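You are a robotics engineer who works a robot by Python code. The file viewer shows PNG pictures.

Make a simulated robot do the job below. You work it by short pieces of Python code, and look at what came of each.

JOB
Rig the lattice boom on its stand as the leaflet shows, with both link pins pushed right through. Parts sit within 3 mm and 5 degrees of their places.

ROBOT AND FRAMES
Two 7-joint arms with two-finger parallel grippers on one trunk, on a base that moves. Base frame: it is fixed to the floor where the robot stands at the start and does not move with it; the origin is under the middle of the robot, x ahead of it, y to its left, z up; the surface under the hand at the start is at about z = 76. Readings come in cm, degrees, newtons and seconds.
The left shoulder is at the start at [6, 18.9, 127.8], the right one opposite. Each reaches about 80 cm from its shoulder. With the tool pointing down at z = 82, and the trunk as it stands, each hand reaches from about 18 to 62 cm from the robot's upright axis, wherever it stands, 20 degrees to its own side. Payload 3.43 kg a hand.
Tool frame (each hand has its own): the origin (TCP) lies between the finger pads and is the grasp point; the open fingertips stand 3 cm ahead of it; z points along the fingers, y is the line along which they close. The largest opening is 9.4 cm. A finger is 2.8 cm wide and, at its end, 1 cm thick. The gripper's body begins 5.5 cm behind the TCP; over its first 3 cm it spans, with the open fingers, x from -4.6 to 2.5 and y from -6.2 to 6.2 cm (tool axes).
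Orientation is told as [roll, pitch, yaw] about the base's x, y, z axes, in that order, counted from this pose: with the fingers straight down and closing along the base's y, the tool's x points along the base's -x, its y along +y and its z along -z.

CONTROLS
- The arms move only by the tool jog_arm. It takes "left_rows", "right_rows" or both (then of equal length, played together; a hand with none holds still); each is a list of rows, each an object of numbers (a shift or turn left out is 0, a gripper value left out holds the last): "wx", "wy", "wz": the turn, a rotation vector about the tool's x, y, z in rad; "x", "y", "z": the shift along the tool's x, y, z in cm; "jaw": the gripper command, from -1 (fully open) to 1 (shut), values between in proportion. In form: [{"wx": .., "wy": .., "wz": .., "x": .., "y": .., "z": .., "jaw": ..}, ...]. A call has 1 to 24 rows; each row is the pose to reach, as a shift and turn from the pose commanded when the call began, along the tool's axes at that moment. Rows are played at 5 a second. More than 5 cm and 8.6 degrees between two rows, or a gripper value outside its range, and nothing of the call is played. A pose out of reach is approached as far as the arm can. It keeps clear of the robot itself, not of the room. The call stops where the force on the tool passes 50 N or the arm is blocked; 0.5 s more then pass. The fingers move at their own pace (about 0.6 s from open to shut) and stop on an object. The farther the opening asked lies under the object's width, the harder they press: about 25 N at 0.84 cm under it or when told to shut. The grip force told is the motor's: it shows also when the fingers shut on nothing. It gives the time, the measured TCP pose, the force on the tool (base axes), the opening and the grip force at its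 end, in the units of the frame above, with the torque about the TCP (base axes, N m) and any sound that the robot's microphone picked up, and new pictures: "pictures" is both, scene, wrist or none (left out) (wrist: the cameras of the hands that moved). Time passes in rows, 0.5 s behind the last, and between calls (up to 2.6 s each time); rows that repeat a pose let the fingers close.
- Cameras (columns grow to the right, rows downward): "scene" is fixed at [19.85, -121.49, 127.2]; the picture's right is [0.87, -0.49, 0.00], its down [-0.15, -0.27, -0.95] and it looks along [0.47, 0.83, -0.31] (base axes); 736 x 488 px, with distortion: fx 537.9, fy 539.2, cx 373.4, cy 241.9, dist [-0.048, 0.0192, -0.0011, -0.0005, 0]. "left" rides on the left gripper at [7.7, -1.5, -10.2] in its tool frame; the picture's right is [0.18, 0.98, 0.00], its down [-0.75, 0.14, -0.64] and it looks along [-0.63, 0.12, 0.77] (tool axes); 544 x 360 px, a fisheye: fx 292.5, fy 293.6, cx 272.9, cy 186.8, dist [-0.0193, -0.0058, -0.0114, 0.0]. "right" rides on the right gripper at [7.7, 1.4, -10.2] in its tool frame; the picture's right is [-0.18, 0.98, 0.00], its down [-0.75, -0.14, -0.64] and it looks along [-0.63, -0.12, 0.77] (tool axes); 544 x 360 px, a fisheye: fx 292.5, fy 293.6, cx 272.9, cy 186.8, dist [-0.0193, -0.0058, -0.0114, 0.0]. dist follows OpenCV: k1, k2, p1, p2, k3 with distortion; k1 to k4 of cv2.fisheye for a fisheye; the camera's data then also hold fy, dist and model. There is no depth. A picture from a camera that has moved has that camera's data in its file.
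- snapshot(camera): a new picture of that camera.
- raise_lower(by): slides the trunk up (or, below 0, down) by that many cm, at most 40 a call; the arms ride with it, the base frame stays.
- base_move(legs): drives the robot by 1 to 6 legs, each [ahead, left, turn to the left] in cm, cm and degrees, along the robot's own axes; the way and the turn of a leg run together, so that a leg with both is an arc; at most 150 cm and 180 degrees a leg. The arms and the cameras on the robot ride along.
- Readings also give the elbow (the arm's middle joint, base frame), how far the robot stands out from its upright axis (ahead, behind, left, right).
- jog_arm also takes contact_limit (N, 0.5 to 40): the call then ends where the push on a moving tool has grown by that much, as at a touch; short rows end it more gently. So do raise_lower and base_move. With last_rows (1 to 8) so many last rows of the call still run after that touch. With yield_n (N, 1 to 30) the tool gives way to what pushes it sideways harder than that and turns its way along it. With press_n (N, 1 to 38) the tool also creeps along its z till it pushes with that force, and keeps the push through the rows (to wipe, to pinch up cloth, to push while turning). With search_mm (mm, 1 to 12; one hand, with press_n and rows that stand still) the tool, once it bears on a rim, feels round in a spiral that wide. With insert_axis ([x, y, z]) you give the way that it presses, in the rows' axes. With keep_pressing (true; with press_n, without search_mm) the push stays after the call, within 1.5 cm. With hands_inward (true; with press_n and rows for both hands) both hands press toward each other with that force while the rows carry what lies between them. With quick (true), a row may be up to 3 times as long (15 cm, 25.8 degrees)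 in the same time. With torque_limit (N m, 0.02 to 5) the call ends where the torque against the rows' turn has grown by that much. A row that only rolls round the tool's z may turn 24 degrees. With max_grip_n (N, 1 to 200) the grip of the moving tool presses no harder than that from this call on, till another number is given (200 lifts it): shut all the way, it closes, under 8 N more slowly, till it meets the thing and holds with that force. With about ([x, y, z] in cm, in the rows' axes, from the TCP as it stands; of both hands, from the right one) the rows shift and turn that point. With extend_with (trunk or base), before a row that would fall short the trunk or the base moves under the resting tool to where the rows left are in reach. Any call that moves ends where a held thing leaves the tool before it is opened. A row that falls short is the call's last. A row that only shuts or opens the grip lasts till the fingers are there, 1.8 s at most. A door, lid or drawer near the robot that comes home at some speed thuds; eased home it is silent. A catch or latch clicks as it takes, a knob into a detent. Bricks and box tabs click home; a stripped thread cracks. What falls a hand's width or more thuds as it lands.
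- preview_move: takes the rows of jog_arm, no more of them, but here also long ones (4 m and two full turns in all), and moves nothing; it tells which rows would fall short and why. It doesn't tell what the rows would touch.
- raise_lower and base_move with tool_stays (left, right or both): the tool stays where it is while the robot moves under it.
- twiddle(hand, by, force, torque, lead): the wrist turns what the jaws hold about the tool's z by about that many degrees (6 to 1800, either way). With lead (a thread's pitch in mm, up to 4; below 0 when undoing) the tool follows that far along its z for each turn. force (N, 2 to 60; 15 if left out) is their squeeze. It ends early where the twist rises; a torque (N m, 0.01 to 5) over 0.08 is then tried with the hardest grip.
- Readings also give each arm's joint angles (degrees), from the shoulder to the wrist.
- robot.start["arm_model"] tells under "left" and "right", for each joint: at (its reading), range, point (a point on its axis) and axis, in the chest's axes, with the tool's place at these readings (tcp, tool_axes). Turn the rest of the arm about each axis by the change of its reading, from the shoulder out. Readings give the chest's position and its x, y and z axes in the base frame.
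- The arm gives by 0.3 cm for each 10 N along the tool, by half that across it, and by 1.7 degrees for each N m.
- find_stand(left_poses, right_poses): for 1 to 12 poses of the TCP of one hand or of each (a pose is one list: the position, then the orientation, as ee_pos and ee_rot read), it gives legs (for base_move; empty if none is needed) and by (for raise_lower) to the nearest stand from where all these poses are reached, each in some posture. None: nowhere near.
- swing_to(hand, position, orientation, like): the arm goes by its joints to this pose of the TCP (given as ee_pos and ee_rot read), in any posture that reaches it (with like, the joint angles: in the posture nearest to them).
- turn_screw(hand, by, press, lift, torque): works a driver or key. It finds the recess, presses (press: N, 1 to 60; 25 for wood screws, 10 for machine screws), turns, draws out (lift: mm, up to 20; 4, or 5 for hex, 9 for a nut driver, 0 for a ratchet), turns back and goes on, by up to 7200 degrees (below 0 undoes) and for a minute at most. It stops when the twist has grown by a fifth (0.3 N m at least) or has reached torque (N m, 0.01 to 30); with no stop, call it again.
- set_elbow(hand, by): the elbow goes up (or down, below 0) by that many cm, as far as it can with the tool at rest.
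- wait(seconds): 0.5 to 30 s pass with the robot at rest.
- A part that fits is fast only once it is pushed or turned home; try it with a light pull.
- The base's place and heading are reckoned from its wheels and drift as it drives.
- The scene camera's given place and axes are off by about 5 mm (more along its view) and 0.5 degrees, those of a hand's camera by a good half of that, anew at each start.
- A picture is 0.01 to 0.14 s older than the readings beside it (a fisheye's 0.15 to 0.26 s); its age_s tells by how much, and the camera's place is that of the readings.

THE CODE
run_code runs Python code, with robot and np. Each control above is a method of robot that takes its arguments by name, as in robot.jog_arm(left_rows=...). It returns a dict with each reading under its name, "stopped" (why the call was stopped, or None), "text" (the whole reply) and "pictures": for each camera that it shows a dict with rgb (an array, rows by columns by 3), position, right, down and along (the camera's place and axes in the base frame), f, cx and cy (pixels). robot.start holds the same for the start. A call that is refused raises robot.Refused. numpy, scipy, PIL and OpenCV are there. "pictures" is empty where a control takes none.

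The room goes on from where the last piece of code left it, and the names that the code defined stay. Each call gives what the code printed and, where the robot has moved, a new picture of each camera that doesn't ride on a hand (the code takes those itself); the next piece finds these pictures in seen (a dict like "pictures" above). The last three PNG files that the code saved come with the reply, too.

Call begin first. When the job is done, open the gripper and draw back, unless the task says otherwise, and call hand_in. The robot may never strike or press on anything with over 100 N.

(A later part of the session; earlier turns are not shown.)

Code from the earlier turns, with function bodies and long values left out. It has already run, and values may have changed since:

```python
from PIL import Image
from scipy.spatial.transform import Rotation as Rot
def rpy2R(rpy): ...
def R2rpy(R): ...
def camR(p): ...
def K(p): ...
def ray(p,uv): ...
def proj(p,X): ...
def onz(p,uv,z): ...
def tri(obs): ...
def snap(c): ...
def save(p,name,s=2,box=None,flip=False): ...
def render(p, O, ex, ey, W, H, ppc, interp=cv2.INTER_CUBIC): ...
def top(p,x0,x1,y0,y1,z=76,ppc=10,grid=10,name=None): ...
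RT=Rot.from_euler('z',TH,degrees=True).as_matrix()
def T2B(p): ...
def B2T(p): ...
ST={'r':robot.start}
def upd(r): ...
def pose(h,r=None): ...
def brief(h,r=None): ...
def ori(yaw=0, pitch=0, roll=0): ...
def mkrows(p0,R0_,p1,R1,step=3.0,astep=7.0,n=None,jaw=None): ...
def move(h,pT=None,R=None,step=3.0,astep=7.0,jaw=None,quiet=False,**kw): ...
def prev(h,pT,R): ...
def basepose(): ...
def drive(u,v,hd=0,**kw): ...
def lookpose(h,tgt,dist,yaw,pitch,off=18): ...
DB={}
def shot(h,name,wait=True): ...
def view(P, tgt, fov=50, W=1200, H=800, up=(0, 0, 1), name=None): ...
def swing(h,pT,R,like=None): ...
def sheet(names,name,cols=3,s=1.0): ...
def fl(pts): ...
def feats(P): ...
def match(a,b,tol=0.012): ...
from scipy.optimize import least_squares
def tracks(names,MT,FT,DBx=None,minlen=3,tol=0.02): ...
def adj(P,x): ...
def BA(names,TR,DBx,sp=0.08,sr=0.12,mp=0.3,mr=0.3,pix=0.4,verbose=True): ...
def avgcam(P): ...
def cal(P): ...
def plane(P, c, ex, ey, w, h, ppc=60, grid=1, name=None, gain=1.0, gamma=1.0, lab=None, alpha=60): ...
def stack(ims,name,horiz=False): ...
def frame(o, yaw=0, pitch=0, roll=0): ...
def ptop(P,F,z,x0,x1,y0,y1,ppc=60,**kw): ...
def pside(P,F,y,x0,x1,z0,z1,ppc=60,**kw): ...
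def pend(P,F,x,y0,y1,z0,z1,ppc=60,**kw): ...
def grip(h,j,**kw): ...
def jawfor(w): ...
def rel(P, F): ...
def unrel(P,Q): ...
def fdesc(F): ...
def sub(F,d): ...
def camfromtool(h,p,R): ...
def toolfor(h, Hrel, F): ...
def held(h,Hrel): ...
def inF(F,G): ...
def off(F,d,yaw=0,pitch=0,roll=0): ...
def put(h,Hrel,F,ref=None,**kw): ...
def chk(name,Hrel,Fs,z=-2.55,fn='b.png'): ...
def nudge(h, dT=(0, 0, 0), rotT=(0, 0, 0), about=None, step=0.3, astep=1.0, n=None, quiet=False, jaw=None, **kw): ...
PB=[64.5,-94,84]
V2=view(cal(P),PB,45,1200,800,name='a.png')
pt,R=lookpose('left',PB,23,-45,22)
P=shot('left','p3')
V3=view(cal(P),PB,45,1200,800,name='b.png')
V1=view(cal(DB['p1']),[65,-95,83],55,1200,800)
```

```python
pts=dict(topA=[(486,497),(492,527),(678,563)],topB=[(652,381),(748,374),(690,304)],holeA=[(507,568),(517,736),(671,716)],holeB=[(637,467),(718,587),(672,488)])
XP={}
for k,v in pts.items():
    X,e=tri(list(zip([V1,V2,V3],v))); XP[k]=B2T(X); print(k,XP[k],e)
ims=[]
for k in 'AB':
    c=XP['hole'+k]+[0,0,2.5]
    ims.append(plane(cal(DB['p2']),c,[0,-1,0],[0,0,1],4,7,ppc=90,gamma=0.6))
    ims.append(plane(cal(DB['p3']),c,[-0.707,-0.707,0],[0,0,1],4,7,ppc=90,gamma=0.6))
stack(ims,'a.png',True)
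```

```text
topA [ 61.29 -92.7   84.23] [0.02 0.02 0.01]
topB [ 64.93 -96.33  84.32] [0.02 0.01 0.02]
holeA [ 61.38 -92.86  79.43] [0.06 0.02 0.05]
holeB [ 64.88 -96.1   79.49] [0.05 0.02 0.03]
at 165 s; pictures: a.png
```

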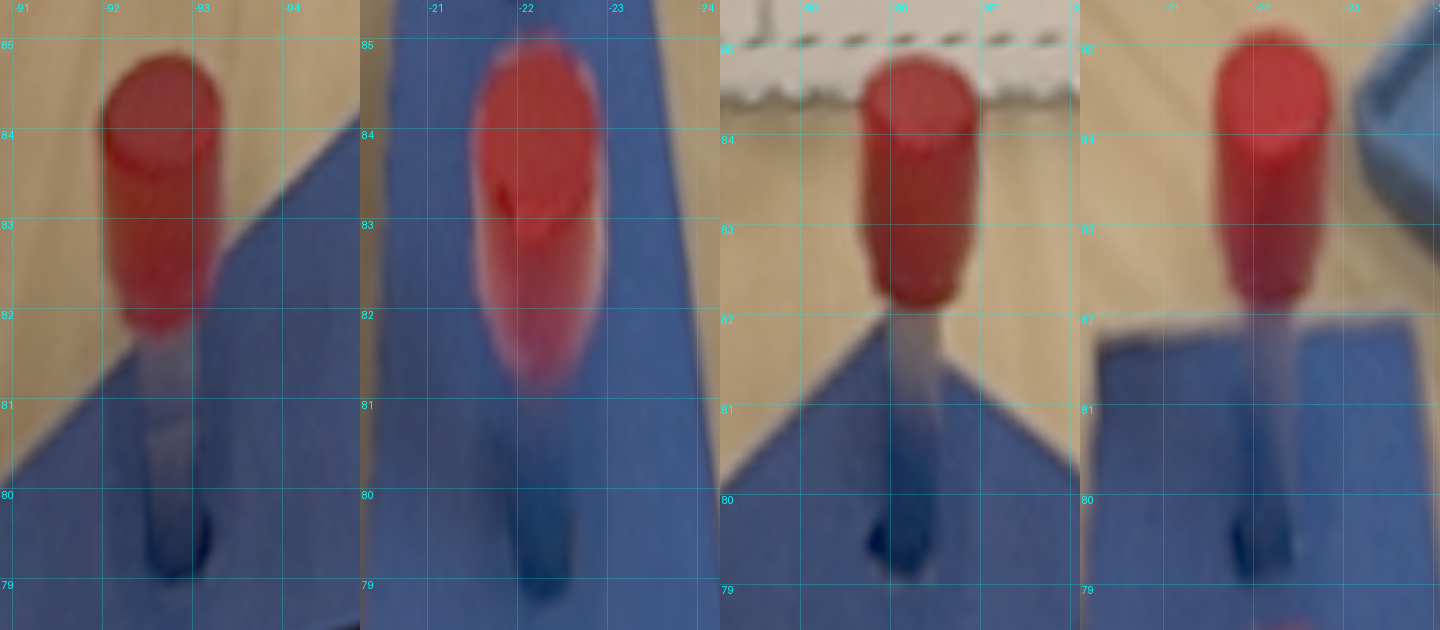

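```python
AM=robot.start['arm_model']
def fk(h,q,pts=False):
    m=AM[h]; R=np.eye(3); t=np.zeros(3); J=[]
    for i in range(7):
        a=np.array(m['axis'][i]); a=a/np.linalg.norm(a); p=np.array(m['point'][i]); J.append(R@p+t)
        Ri=Rot.from_rotvec(a*np.radians(q[i]-m['at'][i])).as_matrix()
        t=R@(p-Ri@p)+t; R=R@Ri
    out=(R@np.array(m['tcp'])+t,R@np.array(m['tool_axes']).T)
    return out+(np.array(J),) if pts else out
def chest(): r=ST['r']; return np.array(r['chest position']),np.array(r['chest axes']).T
cp,cR=chest(); p,R=fk('left',ST['r']['left_joint angles']); print(cp+cR@p,pose('left')[0],np.degrees(Rot.from_matrix((cR@R).T@pose('left')[1]).magnitude()))
def ik(h,pT,R,q0,ch=None,w=0.003):
    cp,cR=ch or chest(); pt=cR.T@(T2B(pT)-cp); Rt=cR.T@R; rg=np.array(AM[h]['range'])
    def f(q):
        p,Rq=fk(h,q); return np.r_[p-pt,np.degrees(Rot.from_matrix(Rq.T@Rt).as_rotvec()),w*(q-q0)]
    s=least_squares(f,np.clip(q0,rg[:,0]+1,rg[:,1]-1),bounds=(rg[:,0],rg[:,1])); return s.x,np.linalg.norm(s.fun[:6])
def vchest(u,v,hd=0,z=128): return T2B([u,v,z]),RT@Rot.from_euler('z',hd,degrees=True).as_matrix()
print(B2T(cp))
for yaw in [-45,0,45]:
    R=ori(yaw,30); pt=np.array([61.3,-92.7,83.45])-B2T(R@np.array([0.3,0,2.0]))
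    print(yaw,pt,*ik('left',pt,R,np.array([-10,60,30,50,-yaw,30,2*yaw])))
print('insertion')
for bu,bv,z in [(3,-2,128),(3,10,128),(0,20,128),(-10,10,128),(-10,10,115),(-10,20,110),(-10,35,110),(-10,0,110)]:
    R=ori(0,60,180); pt=np.array([41.5,41.5,81.4])-B2T(R@np.array([0.3,0,2.0]))
    for q0 in [[30,60,50,50,-60,-40,-160],[30,60,50,50,120,40,20],[-10,60,50,50,30,-40,160],[-10,60,50,50,-140,40,-20]]:
        q,e=ik('left',pt,R,np.array(q0,float),vchest(bu,bv,0,z))
        if e<0.05: print((bu,bv,z),q.round(0))
```

```text
[ 84.88 -70.24  95.13] [ 84.78 -70.26  94.86] 0.21063531067036945
[   3.52 -101.93  128.75]
-45 [ 60.78 -92.18  85.33] [  -3.72   68.87   47.99   31.3    67.13   21.65 -104.06] 0.0020659216592181923
0 [ 60.56 -92.7   85.33] [-14.43  73.29  25.32  62.39  32.04 -12.2  -19.99] 0.0036490810983299147
45 [ 60.78 -93.22  85.33] [-22.65  79.07  30.78  34.68 -53.44  34.65 111.17] 0.0009038656463349559
insertion
(3, -2, 128) [  62.   69.   76.   27.  -67.  -57. -172.]
(3, -2, 128) [ 62.  69.  84.  15. 111.  55.  13.]
(3, -2, 128) [ 62.  83.  34.  71. -59. -64. 172.]
(3, 10, 128) [ 44.  71.  67.  60. -39. -73. 167.]
(-10, 10, 128) [  26.   70.   82.   14.  -31.  -48. -172.]
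(-10, 10, 128) [ 26.  71.  68.  36. 152.  55.   3.]
(-10, 10, 115) [  26.   28.   93.   45.  -31.  -48. -172.]
(-10, 10, 115) [ 26.  36.  75.  63. 152.  55.   3.]
(-10, 35, 110) [-25.  16.  89.  60.  30. -47. 172.]
(-10, 35, 110) [ -25.   27.   69.   78. -153.   55.   -3.]
(-10, 0, 110) [  41.   35.   62.   69.  -48.  -50. -168.]
(-10, 0, 110) [ 41.  35.  62.  69. 132.  50.  12.]
at 165 s; pictures: none, as the robot has not moved
```

```python
rg=np.array(AM['left']['range'])
def ikm(h,pT,R,q0,ch=None):
    # posture with the most room to the joint limits
    cp,cR=ch or chest(); pt=cR.T@(T2B(pT)-cp); Rt=cR.T@R; rg=np.array(AM[h]['range'])
    def f(q):
        p,Rq=fk(h,q); m=np.minimum(q-rg[:,0],rg[:,1]-q)
        return np.r_[p-pt,np.degrees(Rot.from_matrix(Rq.T@Rt).as_rotvec()),0.1*np.exp(-m/12)]
    s=least_squares(f,np.clip(q0,rg[:,0]+1,rg[:,1]-1),bounds=(rg[:,0],rg[:,1]),max_nfev=60); q=s.x
    return q,np.linalg.norm(s.fun[:6]),np.minimum(q-rg[:,0],rg[:,1]-q).min()
def insR(a,phi): return RT@Rot.from_euler('x',phi,degrees=True).as_matrix()@RT.T@ori(0,90-a,180)
for a in [35,45]:
  for phi in [-25,0,25]:
    out=[]
    for bu,bv,z in [(3,-5,128),(3,-5,115),(-6,0,120),(-6,12,120),(-6,32,120),(-12,10,118)]:
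        R=insR(a,phi); pt=np.array([42.5,41.5,81.4])-B2T(R@np.array([0.3,0,2.0]))
        for q0 in [[30,60,50,50,-60,-40,-160],[30,60,50,50,120,40,20],[-10,60,50,50,30,-40,160],[-10,60,50,50,-140,40,-20]]:
            q,e,m=ikm('left',pt,R,np.array(q0,float),vchest(bu,bv,0,z))
            if e<0.05: out.append((m,(bu,bv,z),q.round(0)))
    out.sort(key=lambda t:-t[0])
    for o in out[:2]: print(a,phi,round(o[0]),o[1],o[2])
```

```text
35 -25 37 (-6, 0, 120) [  49.   62.   51.   54.  -75.  -54. -135.]
35 -25 37 (3, -5, 115) [  66.   50.   52.   65.  -90.  -58. -135.]
35 0 13 (-12, 10, 118) [ 23.  40.  79.  46. 151.  42.   9.]
35 0 10 (3, -5, 128) [  62.   68.   77.   20.  -73.  -49. -162.]
35 25 30 (3, -5, 115) [ 56.  58.  32. 102. -36. -68. 142.]
35 25 30 (3, -5, 128) [ 56.  85.  29.  78. -36. -68. 142.]
45 -25 47 (-6, 0, 120) [  48.   62.   41.   61.  -85.  -47. -125.]
45 -25 46 (3, -5, 115) [  63.   51.   42.   71.  -99.  -51. -126.]
45 0 20 (-6, 0, 120) [ 41.  45.  67.  54. 126.  35.  17.]
45 0 17 (-12, 10, 118) [ 21.  37.  74.  51. 147.  29.  14.]
45 25 31 (3, -5, 128) [ 50.  76.  35.  79. -24. -59. 141.]
45 25 30 (3, -5, 115) [ 50.  50.  36. 103. -25. -58. 142.]
at 165 s; pictures: none, as the robot has not moved
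```

```python
def qnow(h): return np.array(ST['r'][h+'_joint angles'])
Rg=ori(-45,35)
axA=XP['topA']-XP['holeA']; axA/=np.linalg.norm(axA); headA=XP['topA']-axA*0.8
gp=headA-B2T(Rg@np.array([0.3,0,2.0])); print(gp)
move('left',[60,-91,100],ori(-45,22))
q,e,m=ikm('left',gp+[0,0,10],Rg,np.array([-4,55,48,40,67,25,-104.])); print(q,e,m)
swing('left',gp+[0,0,10],Rg,[float(x) for x in q])
move('left',gp+[0,0,3.5],Rg,step=1.5,jaw=jawfor(3.6),contact_limit=4)
P=shot('left','p4'); Pc=cal(P); save(P,'a.png',2.5,flip=True)
plane(Pc,XP['holeA']+[0,0,2.5],[-0.707,-0.707,0],[0,0,1],6,8,ppc=90,gamma=0.6,lab=(0,2.5+XP['holeA'][2]),name='b.png'); print(B2T(Pc['tcpavg'])-gp)
```

```text
[ 60.67 -92.09  85.24]
left T [ 60.13 -90.95 100.04] rpyT [ -0.  -22.1 -44.8] F [0.44 0.08 0.8 ] M [-0.    0.02  0.  ] open 9.39 grip 0.1 q [-4.4, 64.5, -6.7, 93.3, -128.7, -18.7, 90.7] stop None
[  -2.23   49.88   44.85   57.22   86.97   23.65 -125.05] 0.00010580952122888235 31.354349972851065
left T [ 60.78 -92.08  95.31] rpyT [ -0.3 -34.8 -44.8] F [-0.12 -0.07 -0.2 ] M [-0.    0.03 -0.02] open 9.39 grip 0.0 q [-2.5, 48.2, 47.7, 54.8, 83.7, 23.6, -121.2] stop None
left T [ 60.83 -92.13  88.76] rpyT [  0.2 -34.8 -45.2] F [0.43 0.4  0.1 ] M [-0.01  0.01  0.02] open 3.57 grip 0.1 q [-2.5, 60.5, 48.9, 42.6, 87.5, 23.3, -125.5] stop None
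[ 0.03 -0.07  3.5 ]
at 173 s; pictures: scene, a.png, b.png
```

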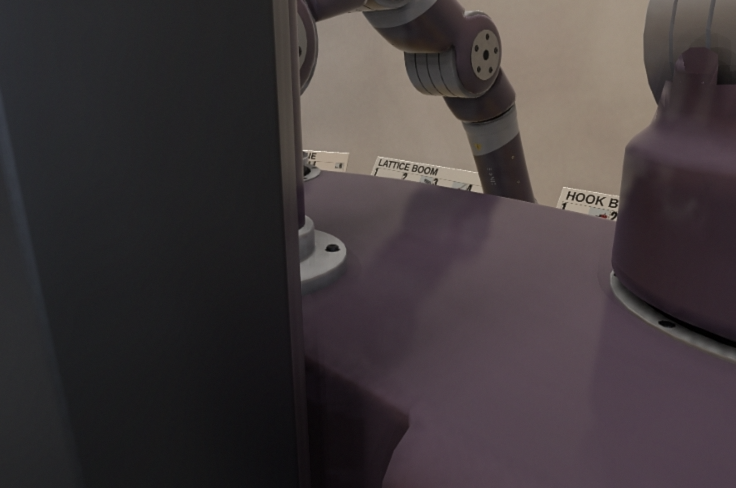

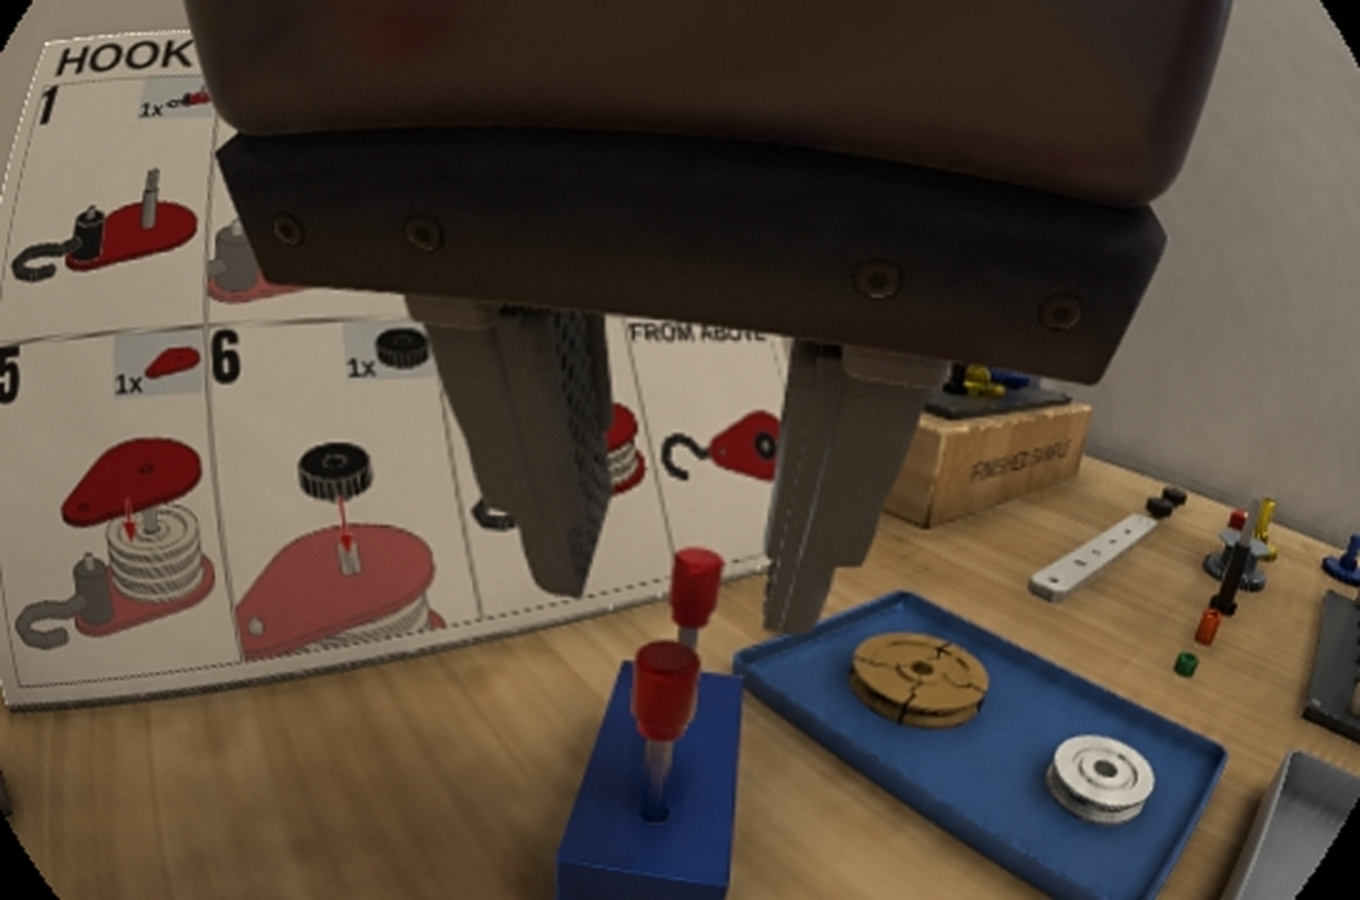

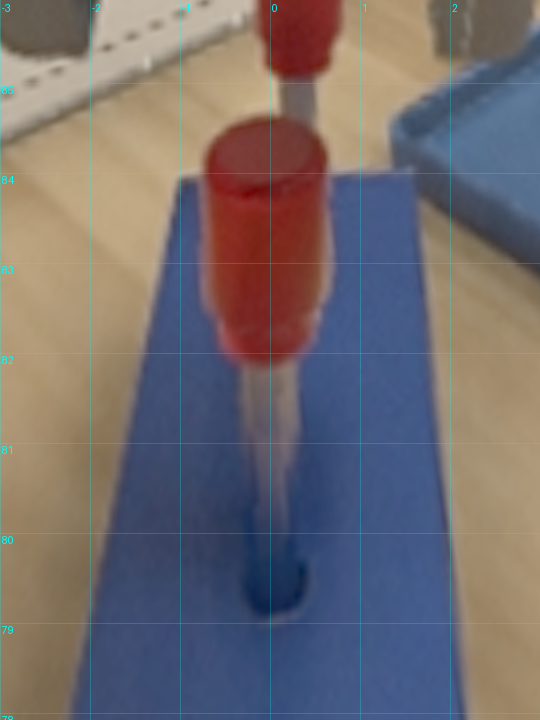

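```python
nudge('left',[-0.03,0.07,-3.5],step=0.6,contact_limit=3)
P=shot('left','p5'); print(B2T(cal(P)['tcpavg'])-gp)
grip('left',jawfor(2.1))
P=shot('left','p6'); print(B2T(cal(P)['tcpavg'])-gp)
stack([Image.fromarray(DB[n]['rgb'][0:240,180:380]).rotate(180).resize((700,840),Image.LANCZOS).point(lambda v:255*(v/255)**0.6) for n in ('p5','p6')],'b.png',True)
```

```text
left T [ 60.55 -92.12  85.07] rpyT [  0.2 -34.8 -45.2] F [0.14 0.48 0.  ] M [-0.03 -0.02 -0.01] open 3.57 grip 0.1 q [-2.5, 68.6, 47.2, 36.5, 88.1, 23.3, -126.2] stop None
[-0.11 -0.03 -0.11]
left T [ 60.53 -92.12  85.09] rpyT [  0.1 -35.2 -45.1] F [-0.26  0.18 -0.1 ] M [ 0.02 -0.02  0.02] open 2.05 grip 0.1 q [-2.4, 68.4, 47.6, 36.2, 88.5, 23.4, -126.6] stop None
[-0.2   0.   -0.06]
at 177 s; pictures: scene, b.png
```

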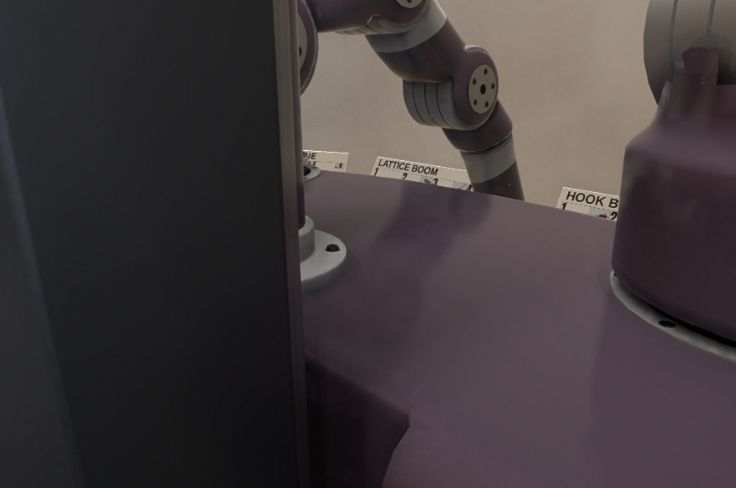

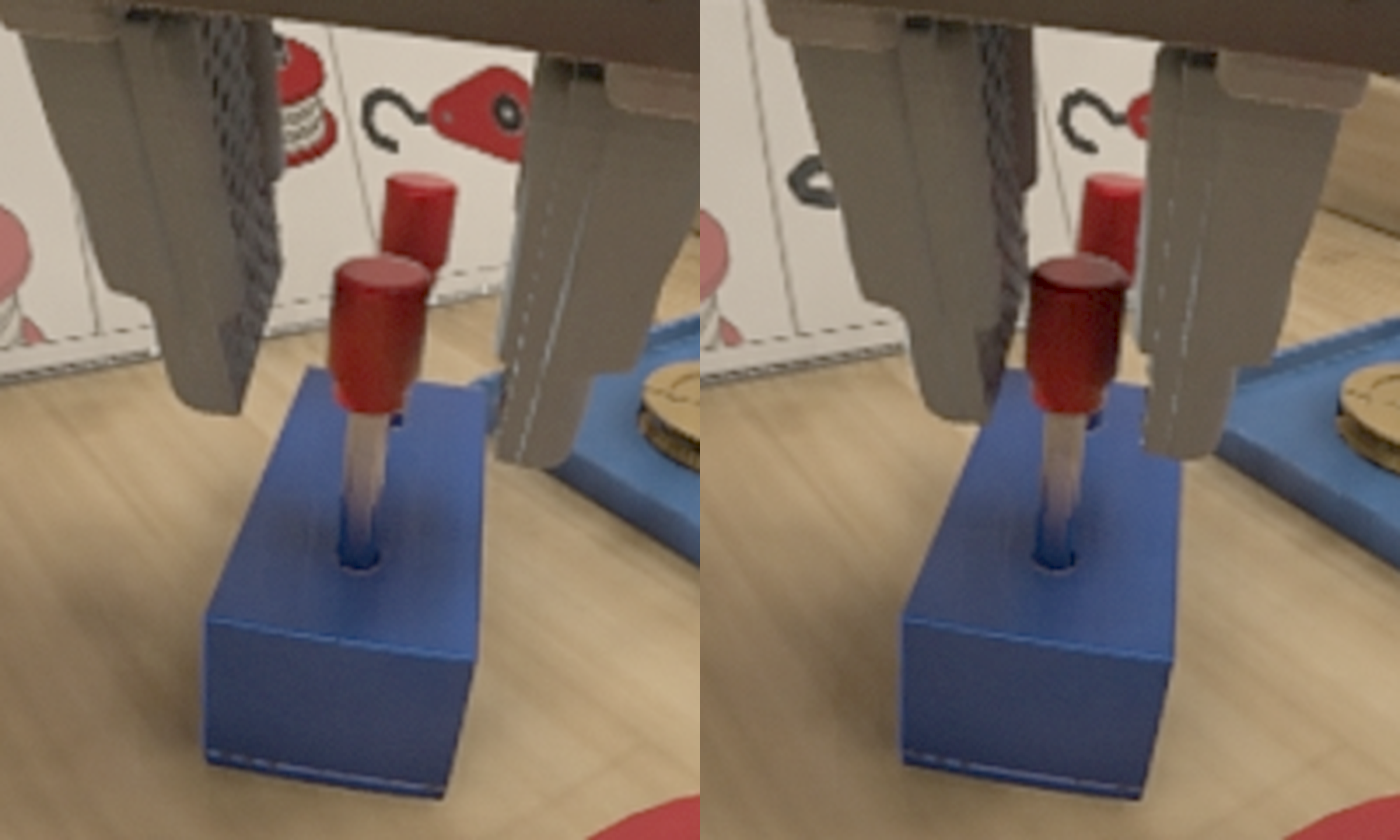

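```python
nudge('left',[0.12,0.03,0],n=2)
grip('left',1,max_grip_n=25)
P=shot('left','p7'); print(B2T(cal(P)['tcpavg'])-gp); brief('left')
nudge('left',[0,0,6],step=0.5,contact_limit=5)
P=shot('left','p8')
stack([Image.fromarray(DB[n]['rgb'][0:240,180:380]).rotate(180).resize((700,840),Image.LANCZOS).point(lambda v:255*(v/255)**0.6) for n in ('p7','p8')],'b.png',True)
```

```text
left T [ 60.7  -92.04  85.16] rpyT [  0.1 -35.2 -45.1] F [-0.56 -0.15  0.1 ] M [-0.01 -0.02 -0.01] open 2.05 grip 0.1 q [-2.3, 69.1, 46.8, 36.2, 87.9, 23.5, -126.1] stop None
left T [ 60.65 -92.08  85.16] rpyT [  0.3 -35.2 -45.1] F [-0.42  0.33 -0.2 ] M [0.01 0.03 0.  ] open 1.26 grip 24.8 q [-2.3, 69.0, 46.9, 36.2, 88.0, 23.5, -126.1] stop None
[-0.01  0.03 -0.2 ]
left T [ 60.65 -92.08  85.16] rpyT [  0.3 -35.2 -45.1] F [-0.14  0.25 -0.1 ] M [-0.04  0.02  0.  ] open 1.26 grip 24.4 q [-2.3, 69.0, 46.9, 36.2, 88.0, 23.5, -126.1] stop None
left T [ 60.8  -92.04  91.21] rpyT [  0.3 -35.2 -45.1] F [-0.82  0.03  0.7 ] M [-0.01  0.02 -0.02] open 1.26 grip 24.7 q [-2.4, 55.7, 49.1, 47.0, 87.5, 23.4, -125.5] stop None
at 183 s; pictures: scene, b.png
```

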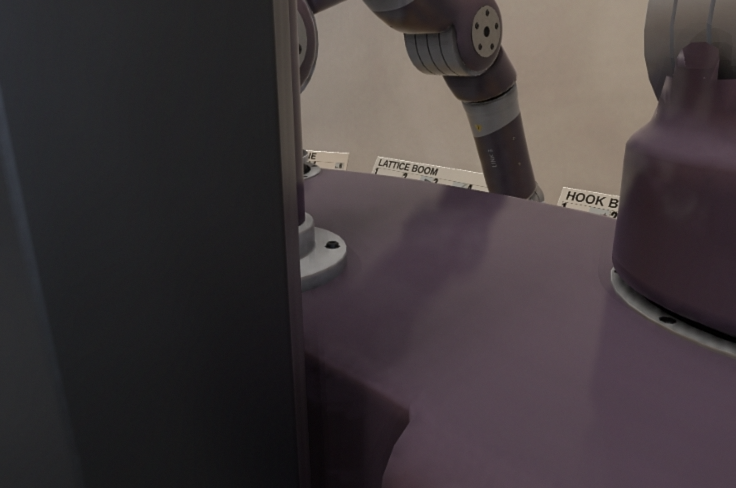

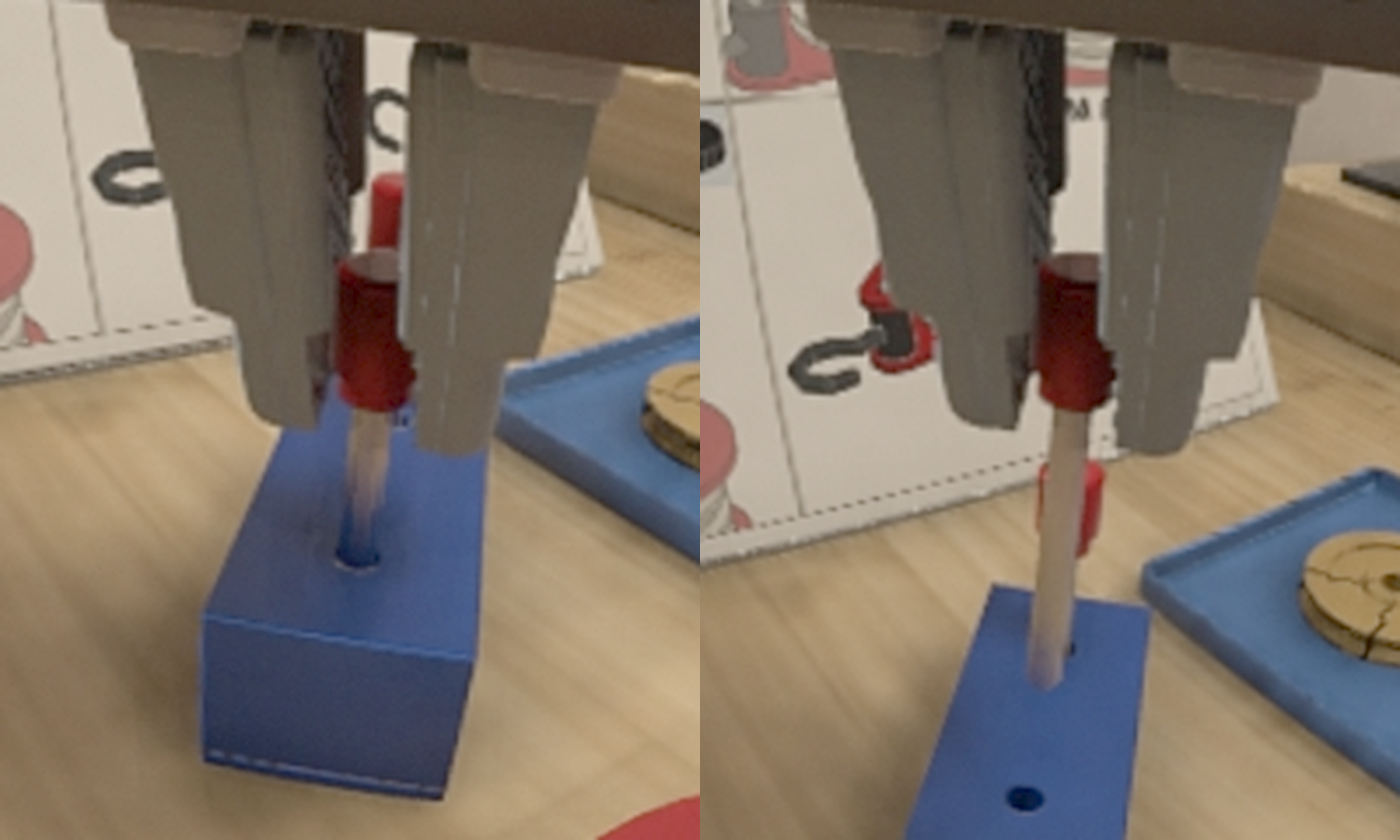

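```python
move('left',[58,-90,104],Rg,step=2.5)
move('left',[44,-84,110],ori(-45,30),step=3)
r=drive(-6,0); brief('left'); brief('right'); print(ST['r']['trunk travel left (down, up)'],B2T(chest()[0]))
P=shot('left','p9'); save(P,'a.png',2.5,flip=True)
```

```text
left T [ 57.86 -89.96 103.86] rpyT [  0.2 -35.2 -45.1] F [-0.21 -0.36  0.9 ] M [ 0.    0.   -0.03] open 1.26 grip 24.4 q [0.4, 27.7, 52.2, 68.9, 78.7, 25.2, -118.5] stop None
left T [ 44.   -84.17 110.06] rpyT [  0.  -29.9 -45. ] F [0.33 0.42 0.1 ] M [ 0.03  0.   -0.02] open 1.26 grip 24.6 q [10.8, -3.3, 57.5, 101.1, 74.6, 25.8, -126.2] stop None
base [-6.39  2.09  0.8 ] None
left T [ 34.78  18.96 110.18] rpyT [  0.1 -29.9 -45.6] F [-0.32 -0.01 -0.2 ] M [ 0.03 -0.02  0.01] open 1.26 grip 24.9 q [10.9, -3.4, 57.4, 101.1, 74.5, 25.8, -126.1] stop None
right T [ 17.25 -32.03 116.01] rpyT [ 0.3 -0.1  0.4] F [ 0.13  0.8  -0.1 ] M [ 0.02  0.02 -0.01] open 9.41 grip 0.0 q [41.7, 5.1, 5.7, 143.5, 0.7, 25.6, -42.0] stop None
[-85.9, 13.1] [ -6.16   1.55 128.63]
at 193 s; pictures: scene, a.png
```

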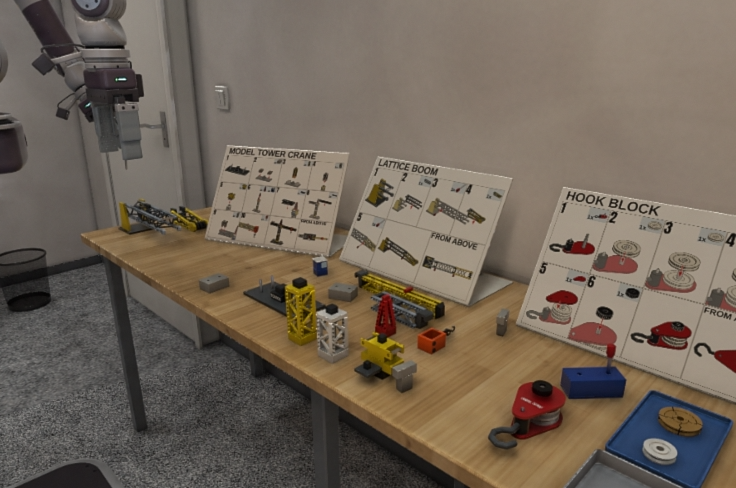

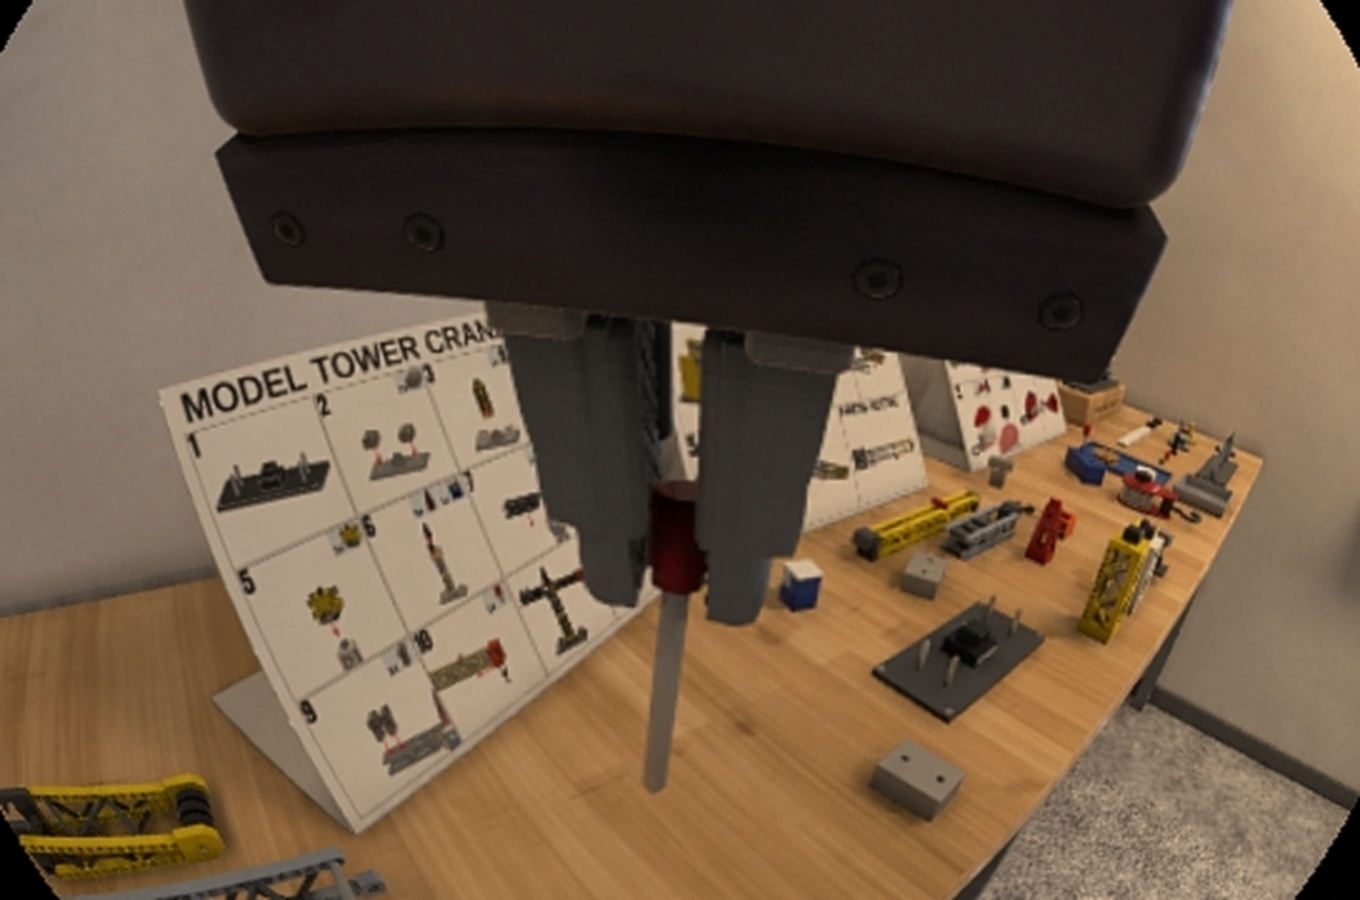

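```python
swing('left',[38,16,108],ori(0,35),[0,10,60,100,0,-25,0])
tg=[38.9,16,103.0]
pt,R=lookpose('right',tg,24,90,50,off=22); print(pt)
for q0 in [[-20,20,40,100,90,50,-90],[-20,20,40,100,-90,-50,90],[-20,20,40,100,90,-50,-90],[-20,20,40,100,-90,50,90]]:
    print(*ikm('right',pt,R,np.array(q0,float)))
```

```text
Traceback (most recent call last):
  File "code46", line 2, in <module>
    swing('left',[38,16,108],ori(0,35),[0,10,60,100,0,-25,0])
    ~~~~~^^^^^^^^^^^^^^^^^^^^^^^^^^^^^^^^^^^^^^^^^^^^^^^^^^^^
  File "code11", line 6, in swing
    r=upd(robot.swing_to(**kw)); brief(h); return r
          ~~~~~~~~~~~~~~^^^^^^
Refused: it found no way there; nothing moved
at 193 s; pictures: scene
```

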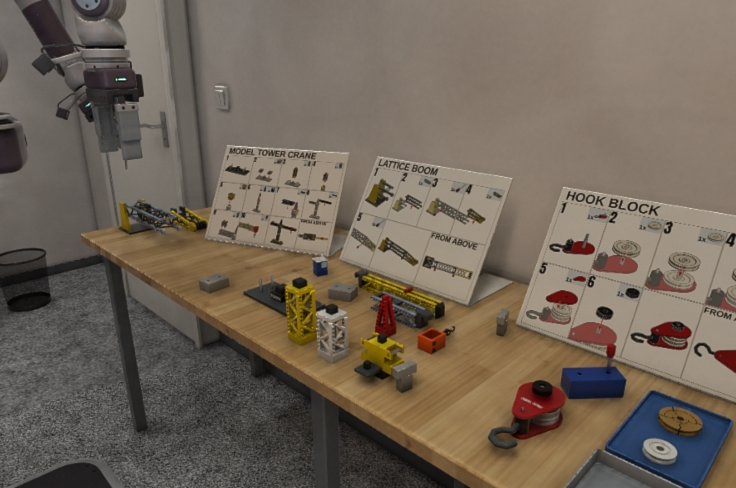

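```python
move('left',[40,16,108],ori(0,5))
tg=B2T(pose('left')[0]+pose('left')[1]@np.array([2.3,0,4.8])); print(tg)
pt,R=lookpose('right',tg,24,90,50,off=22); print(pt)
for q0 in [[-20,20,40,100,90,50,-90],[-20,20,40,100,-90,-50,90],[-20,20,40,100,90,-50,-90],[-20,20,40,100,-90,50,90]]:
    print(*ikm('right',pt,R,np.array(q0,float)))
prev('right',pt,R)
```

```text
left T [ 39.92  15.94 108.1 ] rpyT [ 0.1 -5.3 -0. ] F [ 1.28 -0.27  0.1 ] M [ 0.    0.   -0.01] open 1.26 grip 24.7 q [-7.7, 42.9, -6.4, 115.8, -1.9, 22.4, 8.7] stop None
[ 38.08  15.95 103.11]
[ 37.85   5.94 109.85]
[ -10.66   38.34   19.17  100.07   81.92   49.23 -150.42] 0.0005074626410307837 5.766016256319418
[ -10.66   30.19   34.82   89.48 -100.67  -49.74   33.58] 3.933928547691516e-05 48.18711066769584
[ -10.66   38.8    18.28  100.64   82.04   49.21 -150.6 ] 0.0005377794022044401 5.7858170699454305
[ -10.66   22.92   48.99   78.78 -103.78  -50.55   38.42] 0.00045264712474472267 40.91960730986447
every row is in reach
at 195 s; pictures: scene
```

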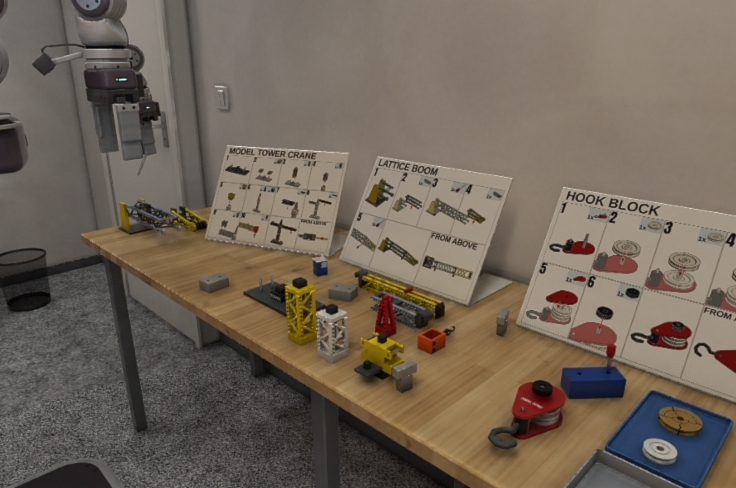

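```python
pt,R=lookpose('right',tg,26,90,45,off=22); print(pt)
move('right',[36,-16,114],ori(60,20),astep=8)
move('right',pt,R,astep=8)
PR=shot('right','r1'); PL=shot('left','l1')
Rl=cal(PL)['Ravg']; tl=cal(PL)['tcpavg']
FT_=(B2T(tl),RT.T@Rl)
def toolplane(P,Fl,name=None,ppc=80):
    o,R=Fl; c=np.array([2,0,4.0]); return plane(P,o+R@c,-R[:,0],-R[:,2],10,12,ppc,lab=(-c[0],-c[2]),gamma=0.7,name=name)
stack([toolplane(PR,FT_),Image.fromarray(PR['rgb'][0:240,160:400]).rotate(180).resize((840,840),Image.LANCZOS)],'a.png',True)
```

```text
[ 37.71   4.73 111.48]
right T [ 36.22 -16.18 113.98] rpyT [ -0.1 -20.   60.2] F [-0.1   0.03  0.2 ] M [ 0.02 -0.01  0.05] open 9.41 grip 0.0 q [9.3, 13.1, 22.3, 112.9, 39.6, 29.9, -103.2] stop None
right T [ 37.5    4.84 111.3 ] rpyT [  0.1 -44.9  89.9] F [ 0.8  -0.13 -1.1 ] M [ 0.   -0.02  0.03] open 9.41 grip 0.1 q [-10.7, 24.0, 35.0, 91.9, 72.3, 46.6, -139.0] stop None
at 202 s; pictures: scene, a.png
```

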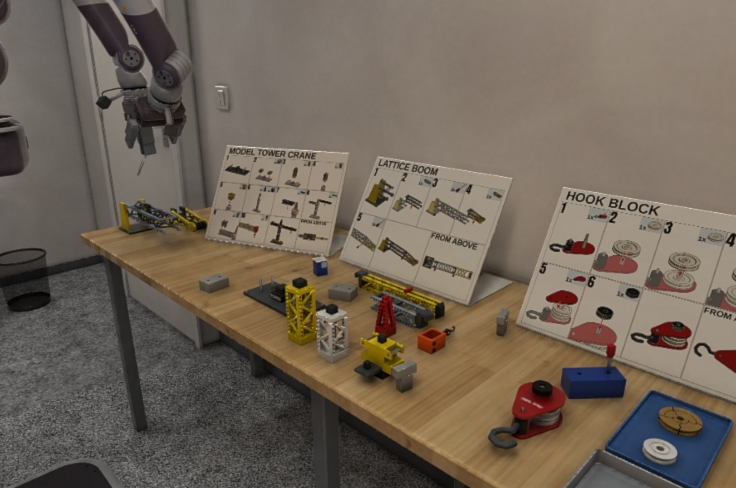

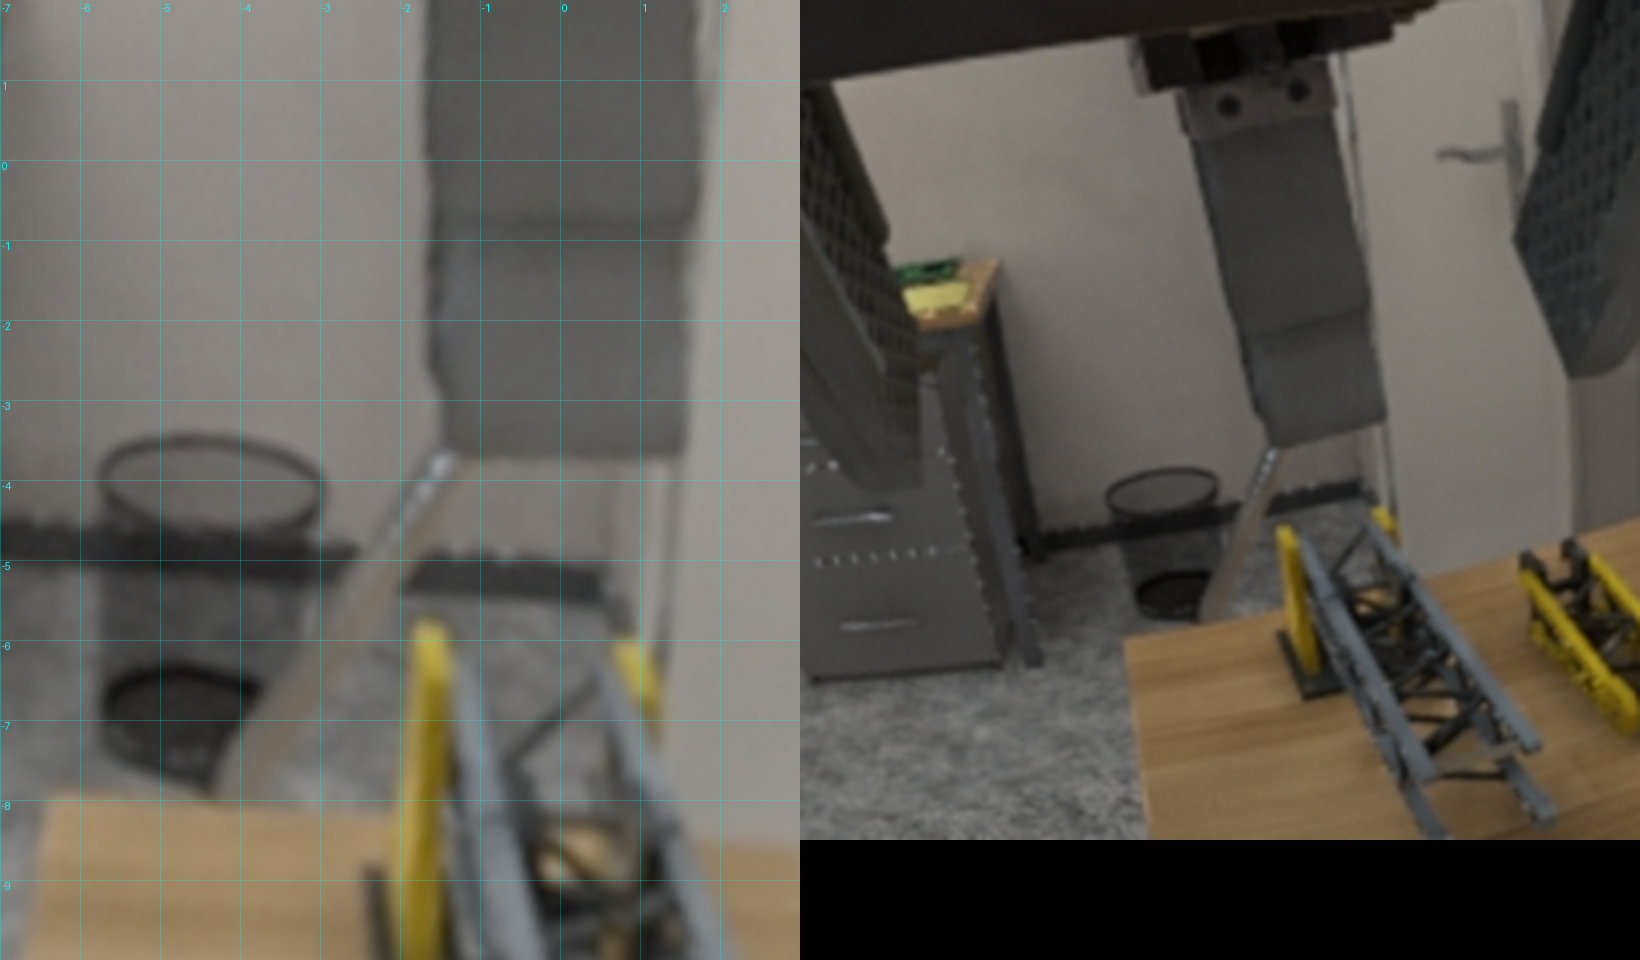

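```python
move('left',[40,16,113.5],ori(0,5),contact_limit=5)
PR=shot('right','r2'); PL=shot('left','l2')
Rl=cal(PL)['Ravg']; tl=cal(PL)['tcpavg']; FT_=(B2T(tl),RT.T@Rl)
stack([toolplane(PR,FT_),toolplane(cal(PL),FT_)],'a.png',True)
save(PL,'b.png',8,box=(220,20,320,180),flip=True)
```

```text
left T [ 40.17  16.04 113.63] rpyT [-0.3 -4.8 -0. ] F [-0.07  0.12 -0.4 ] M [-0.01 -0.03  0.  ] open 1.26 grip 24.8 q [-7.3, 38.7, -13.8, 117.9, -0.6, 32.4, 7.1] stop None
at 206 s; pictures: scene, a.png, b.png
```

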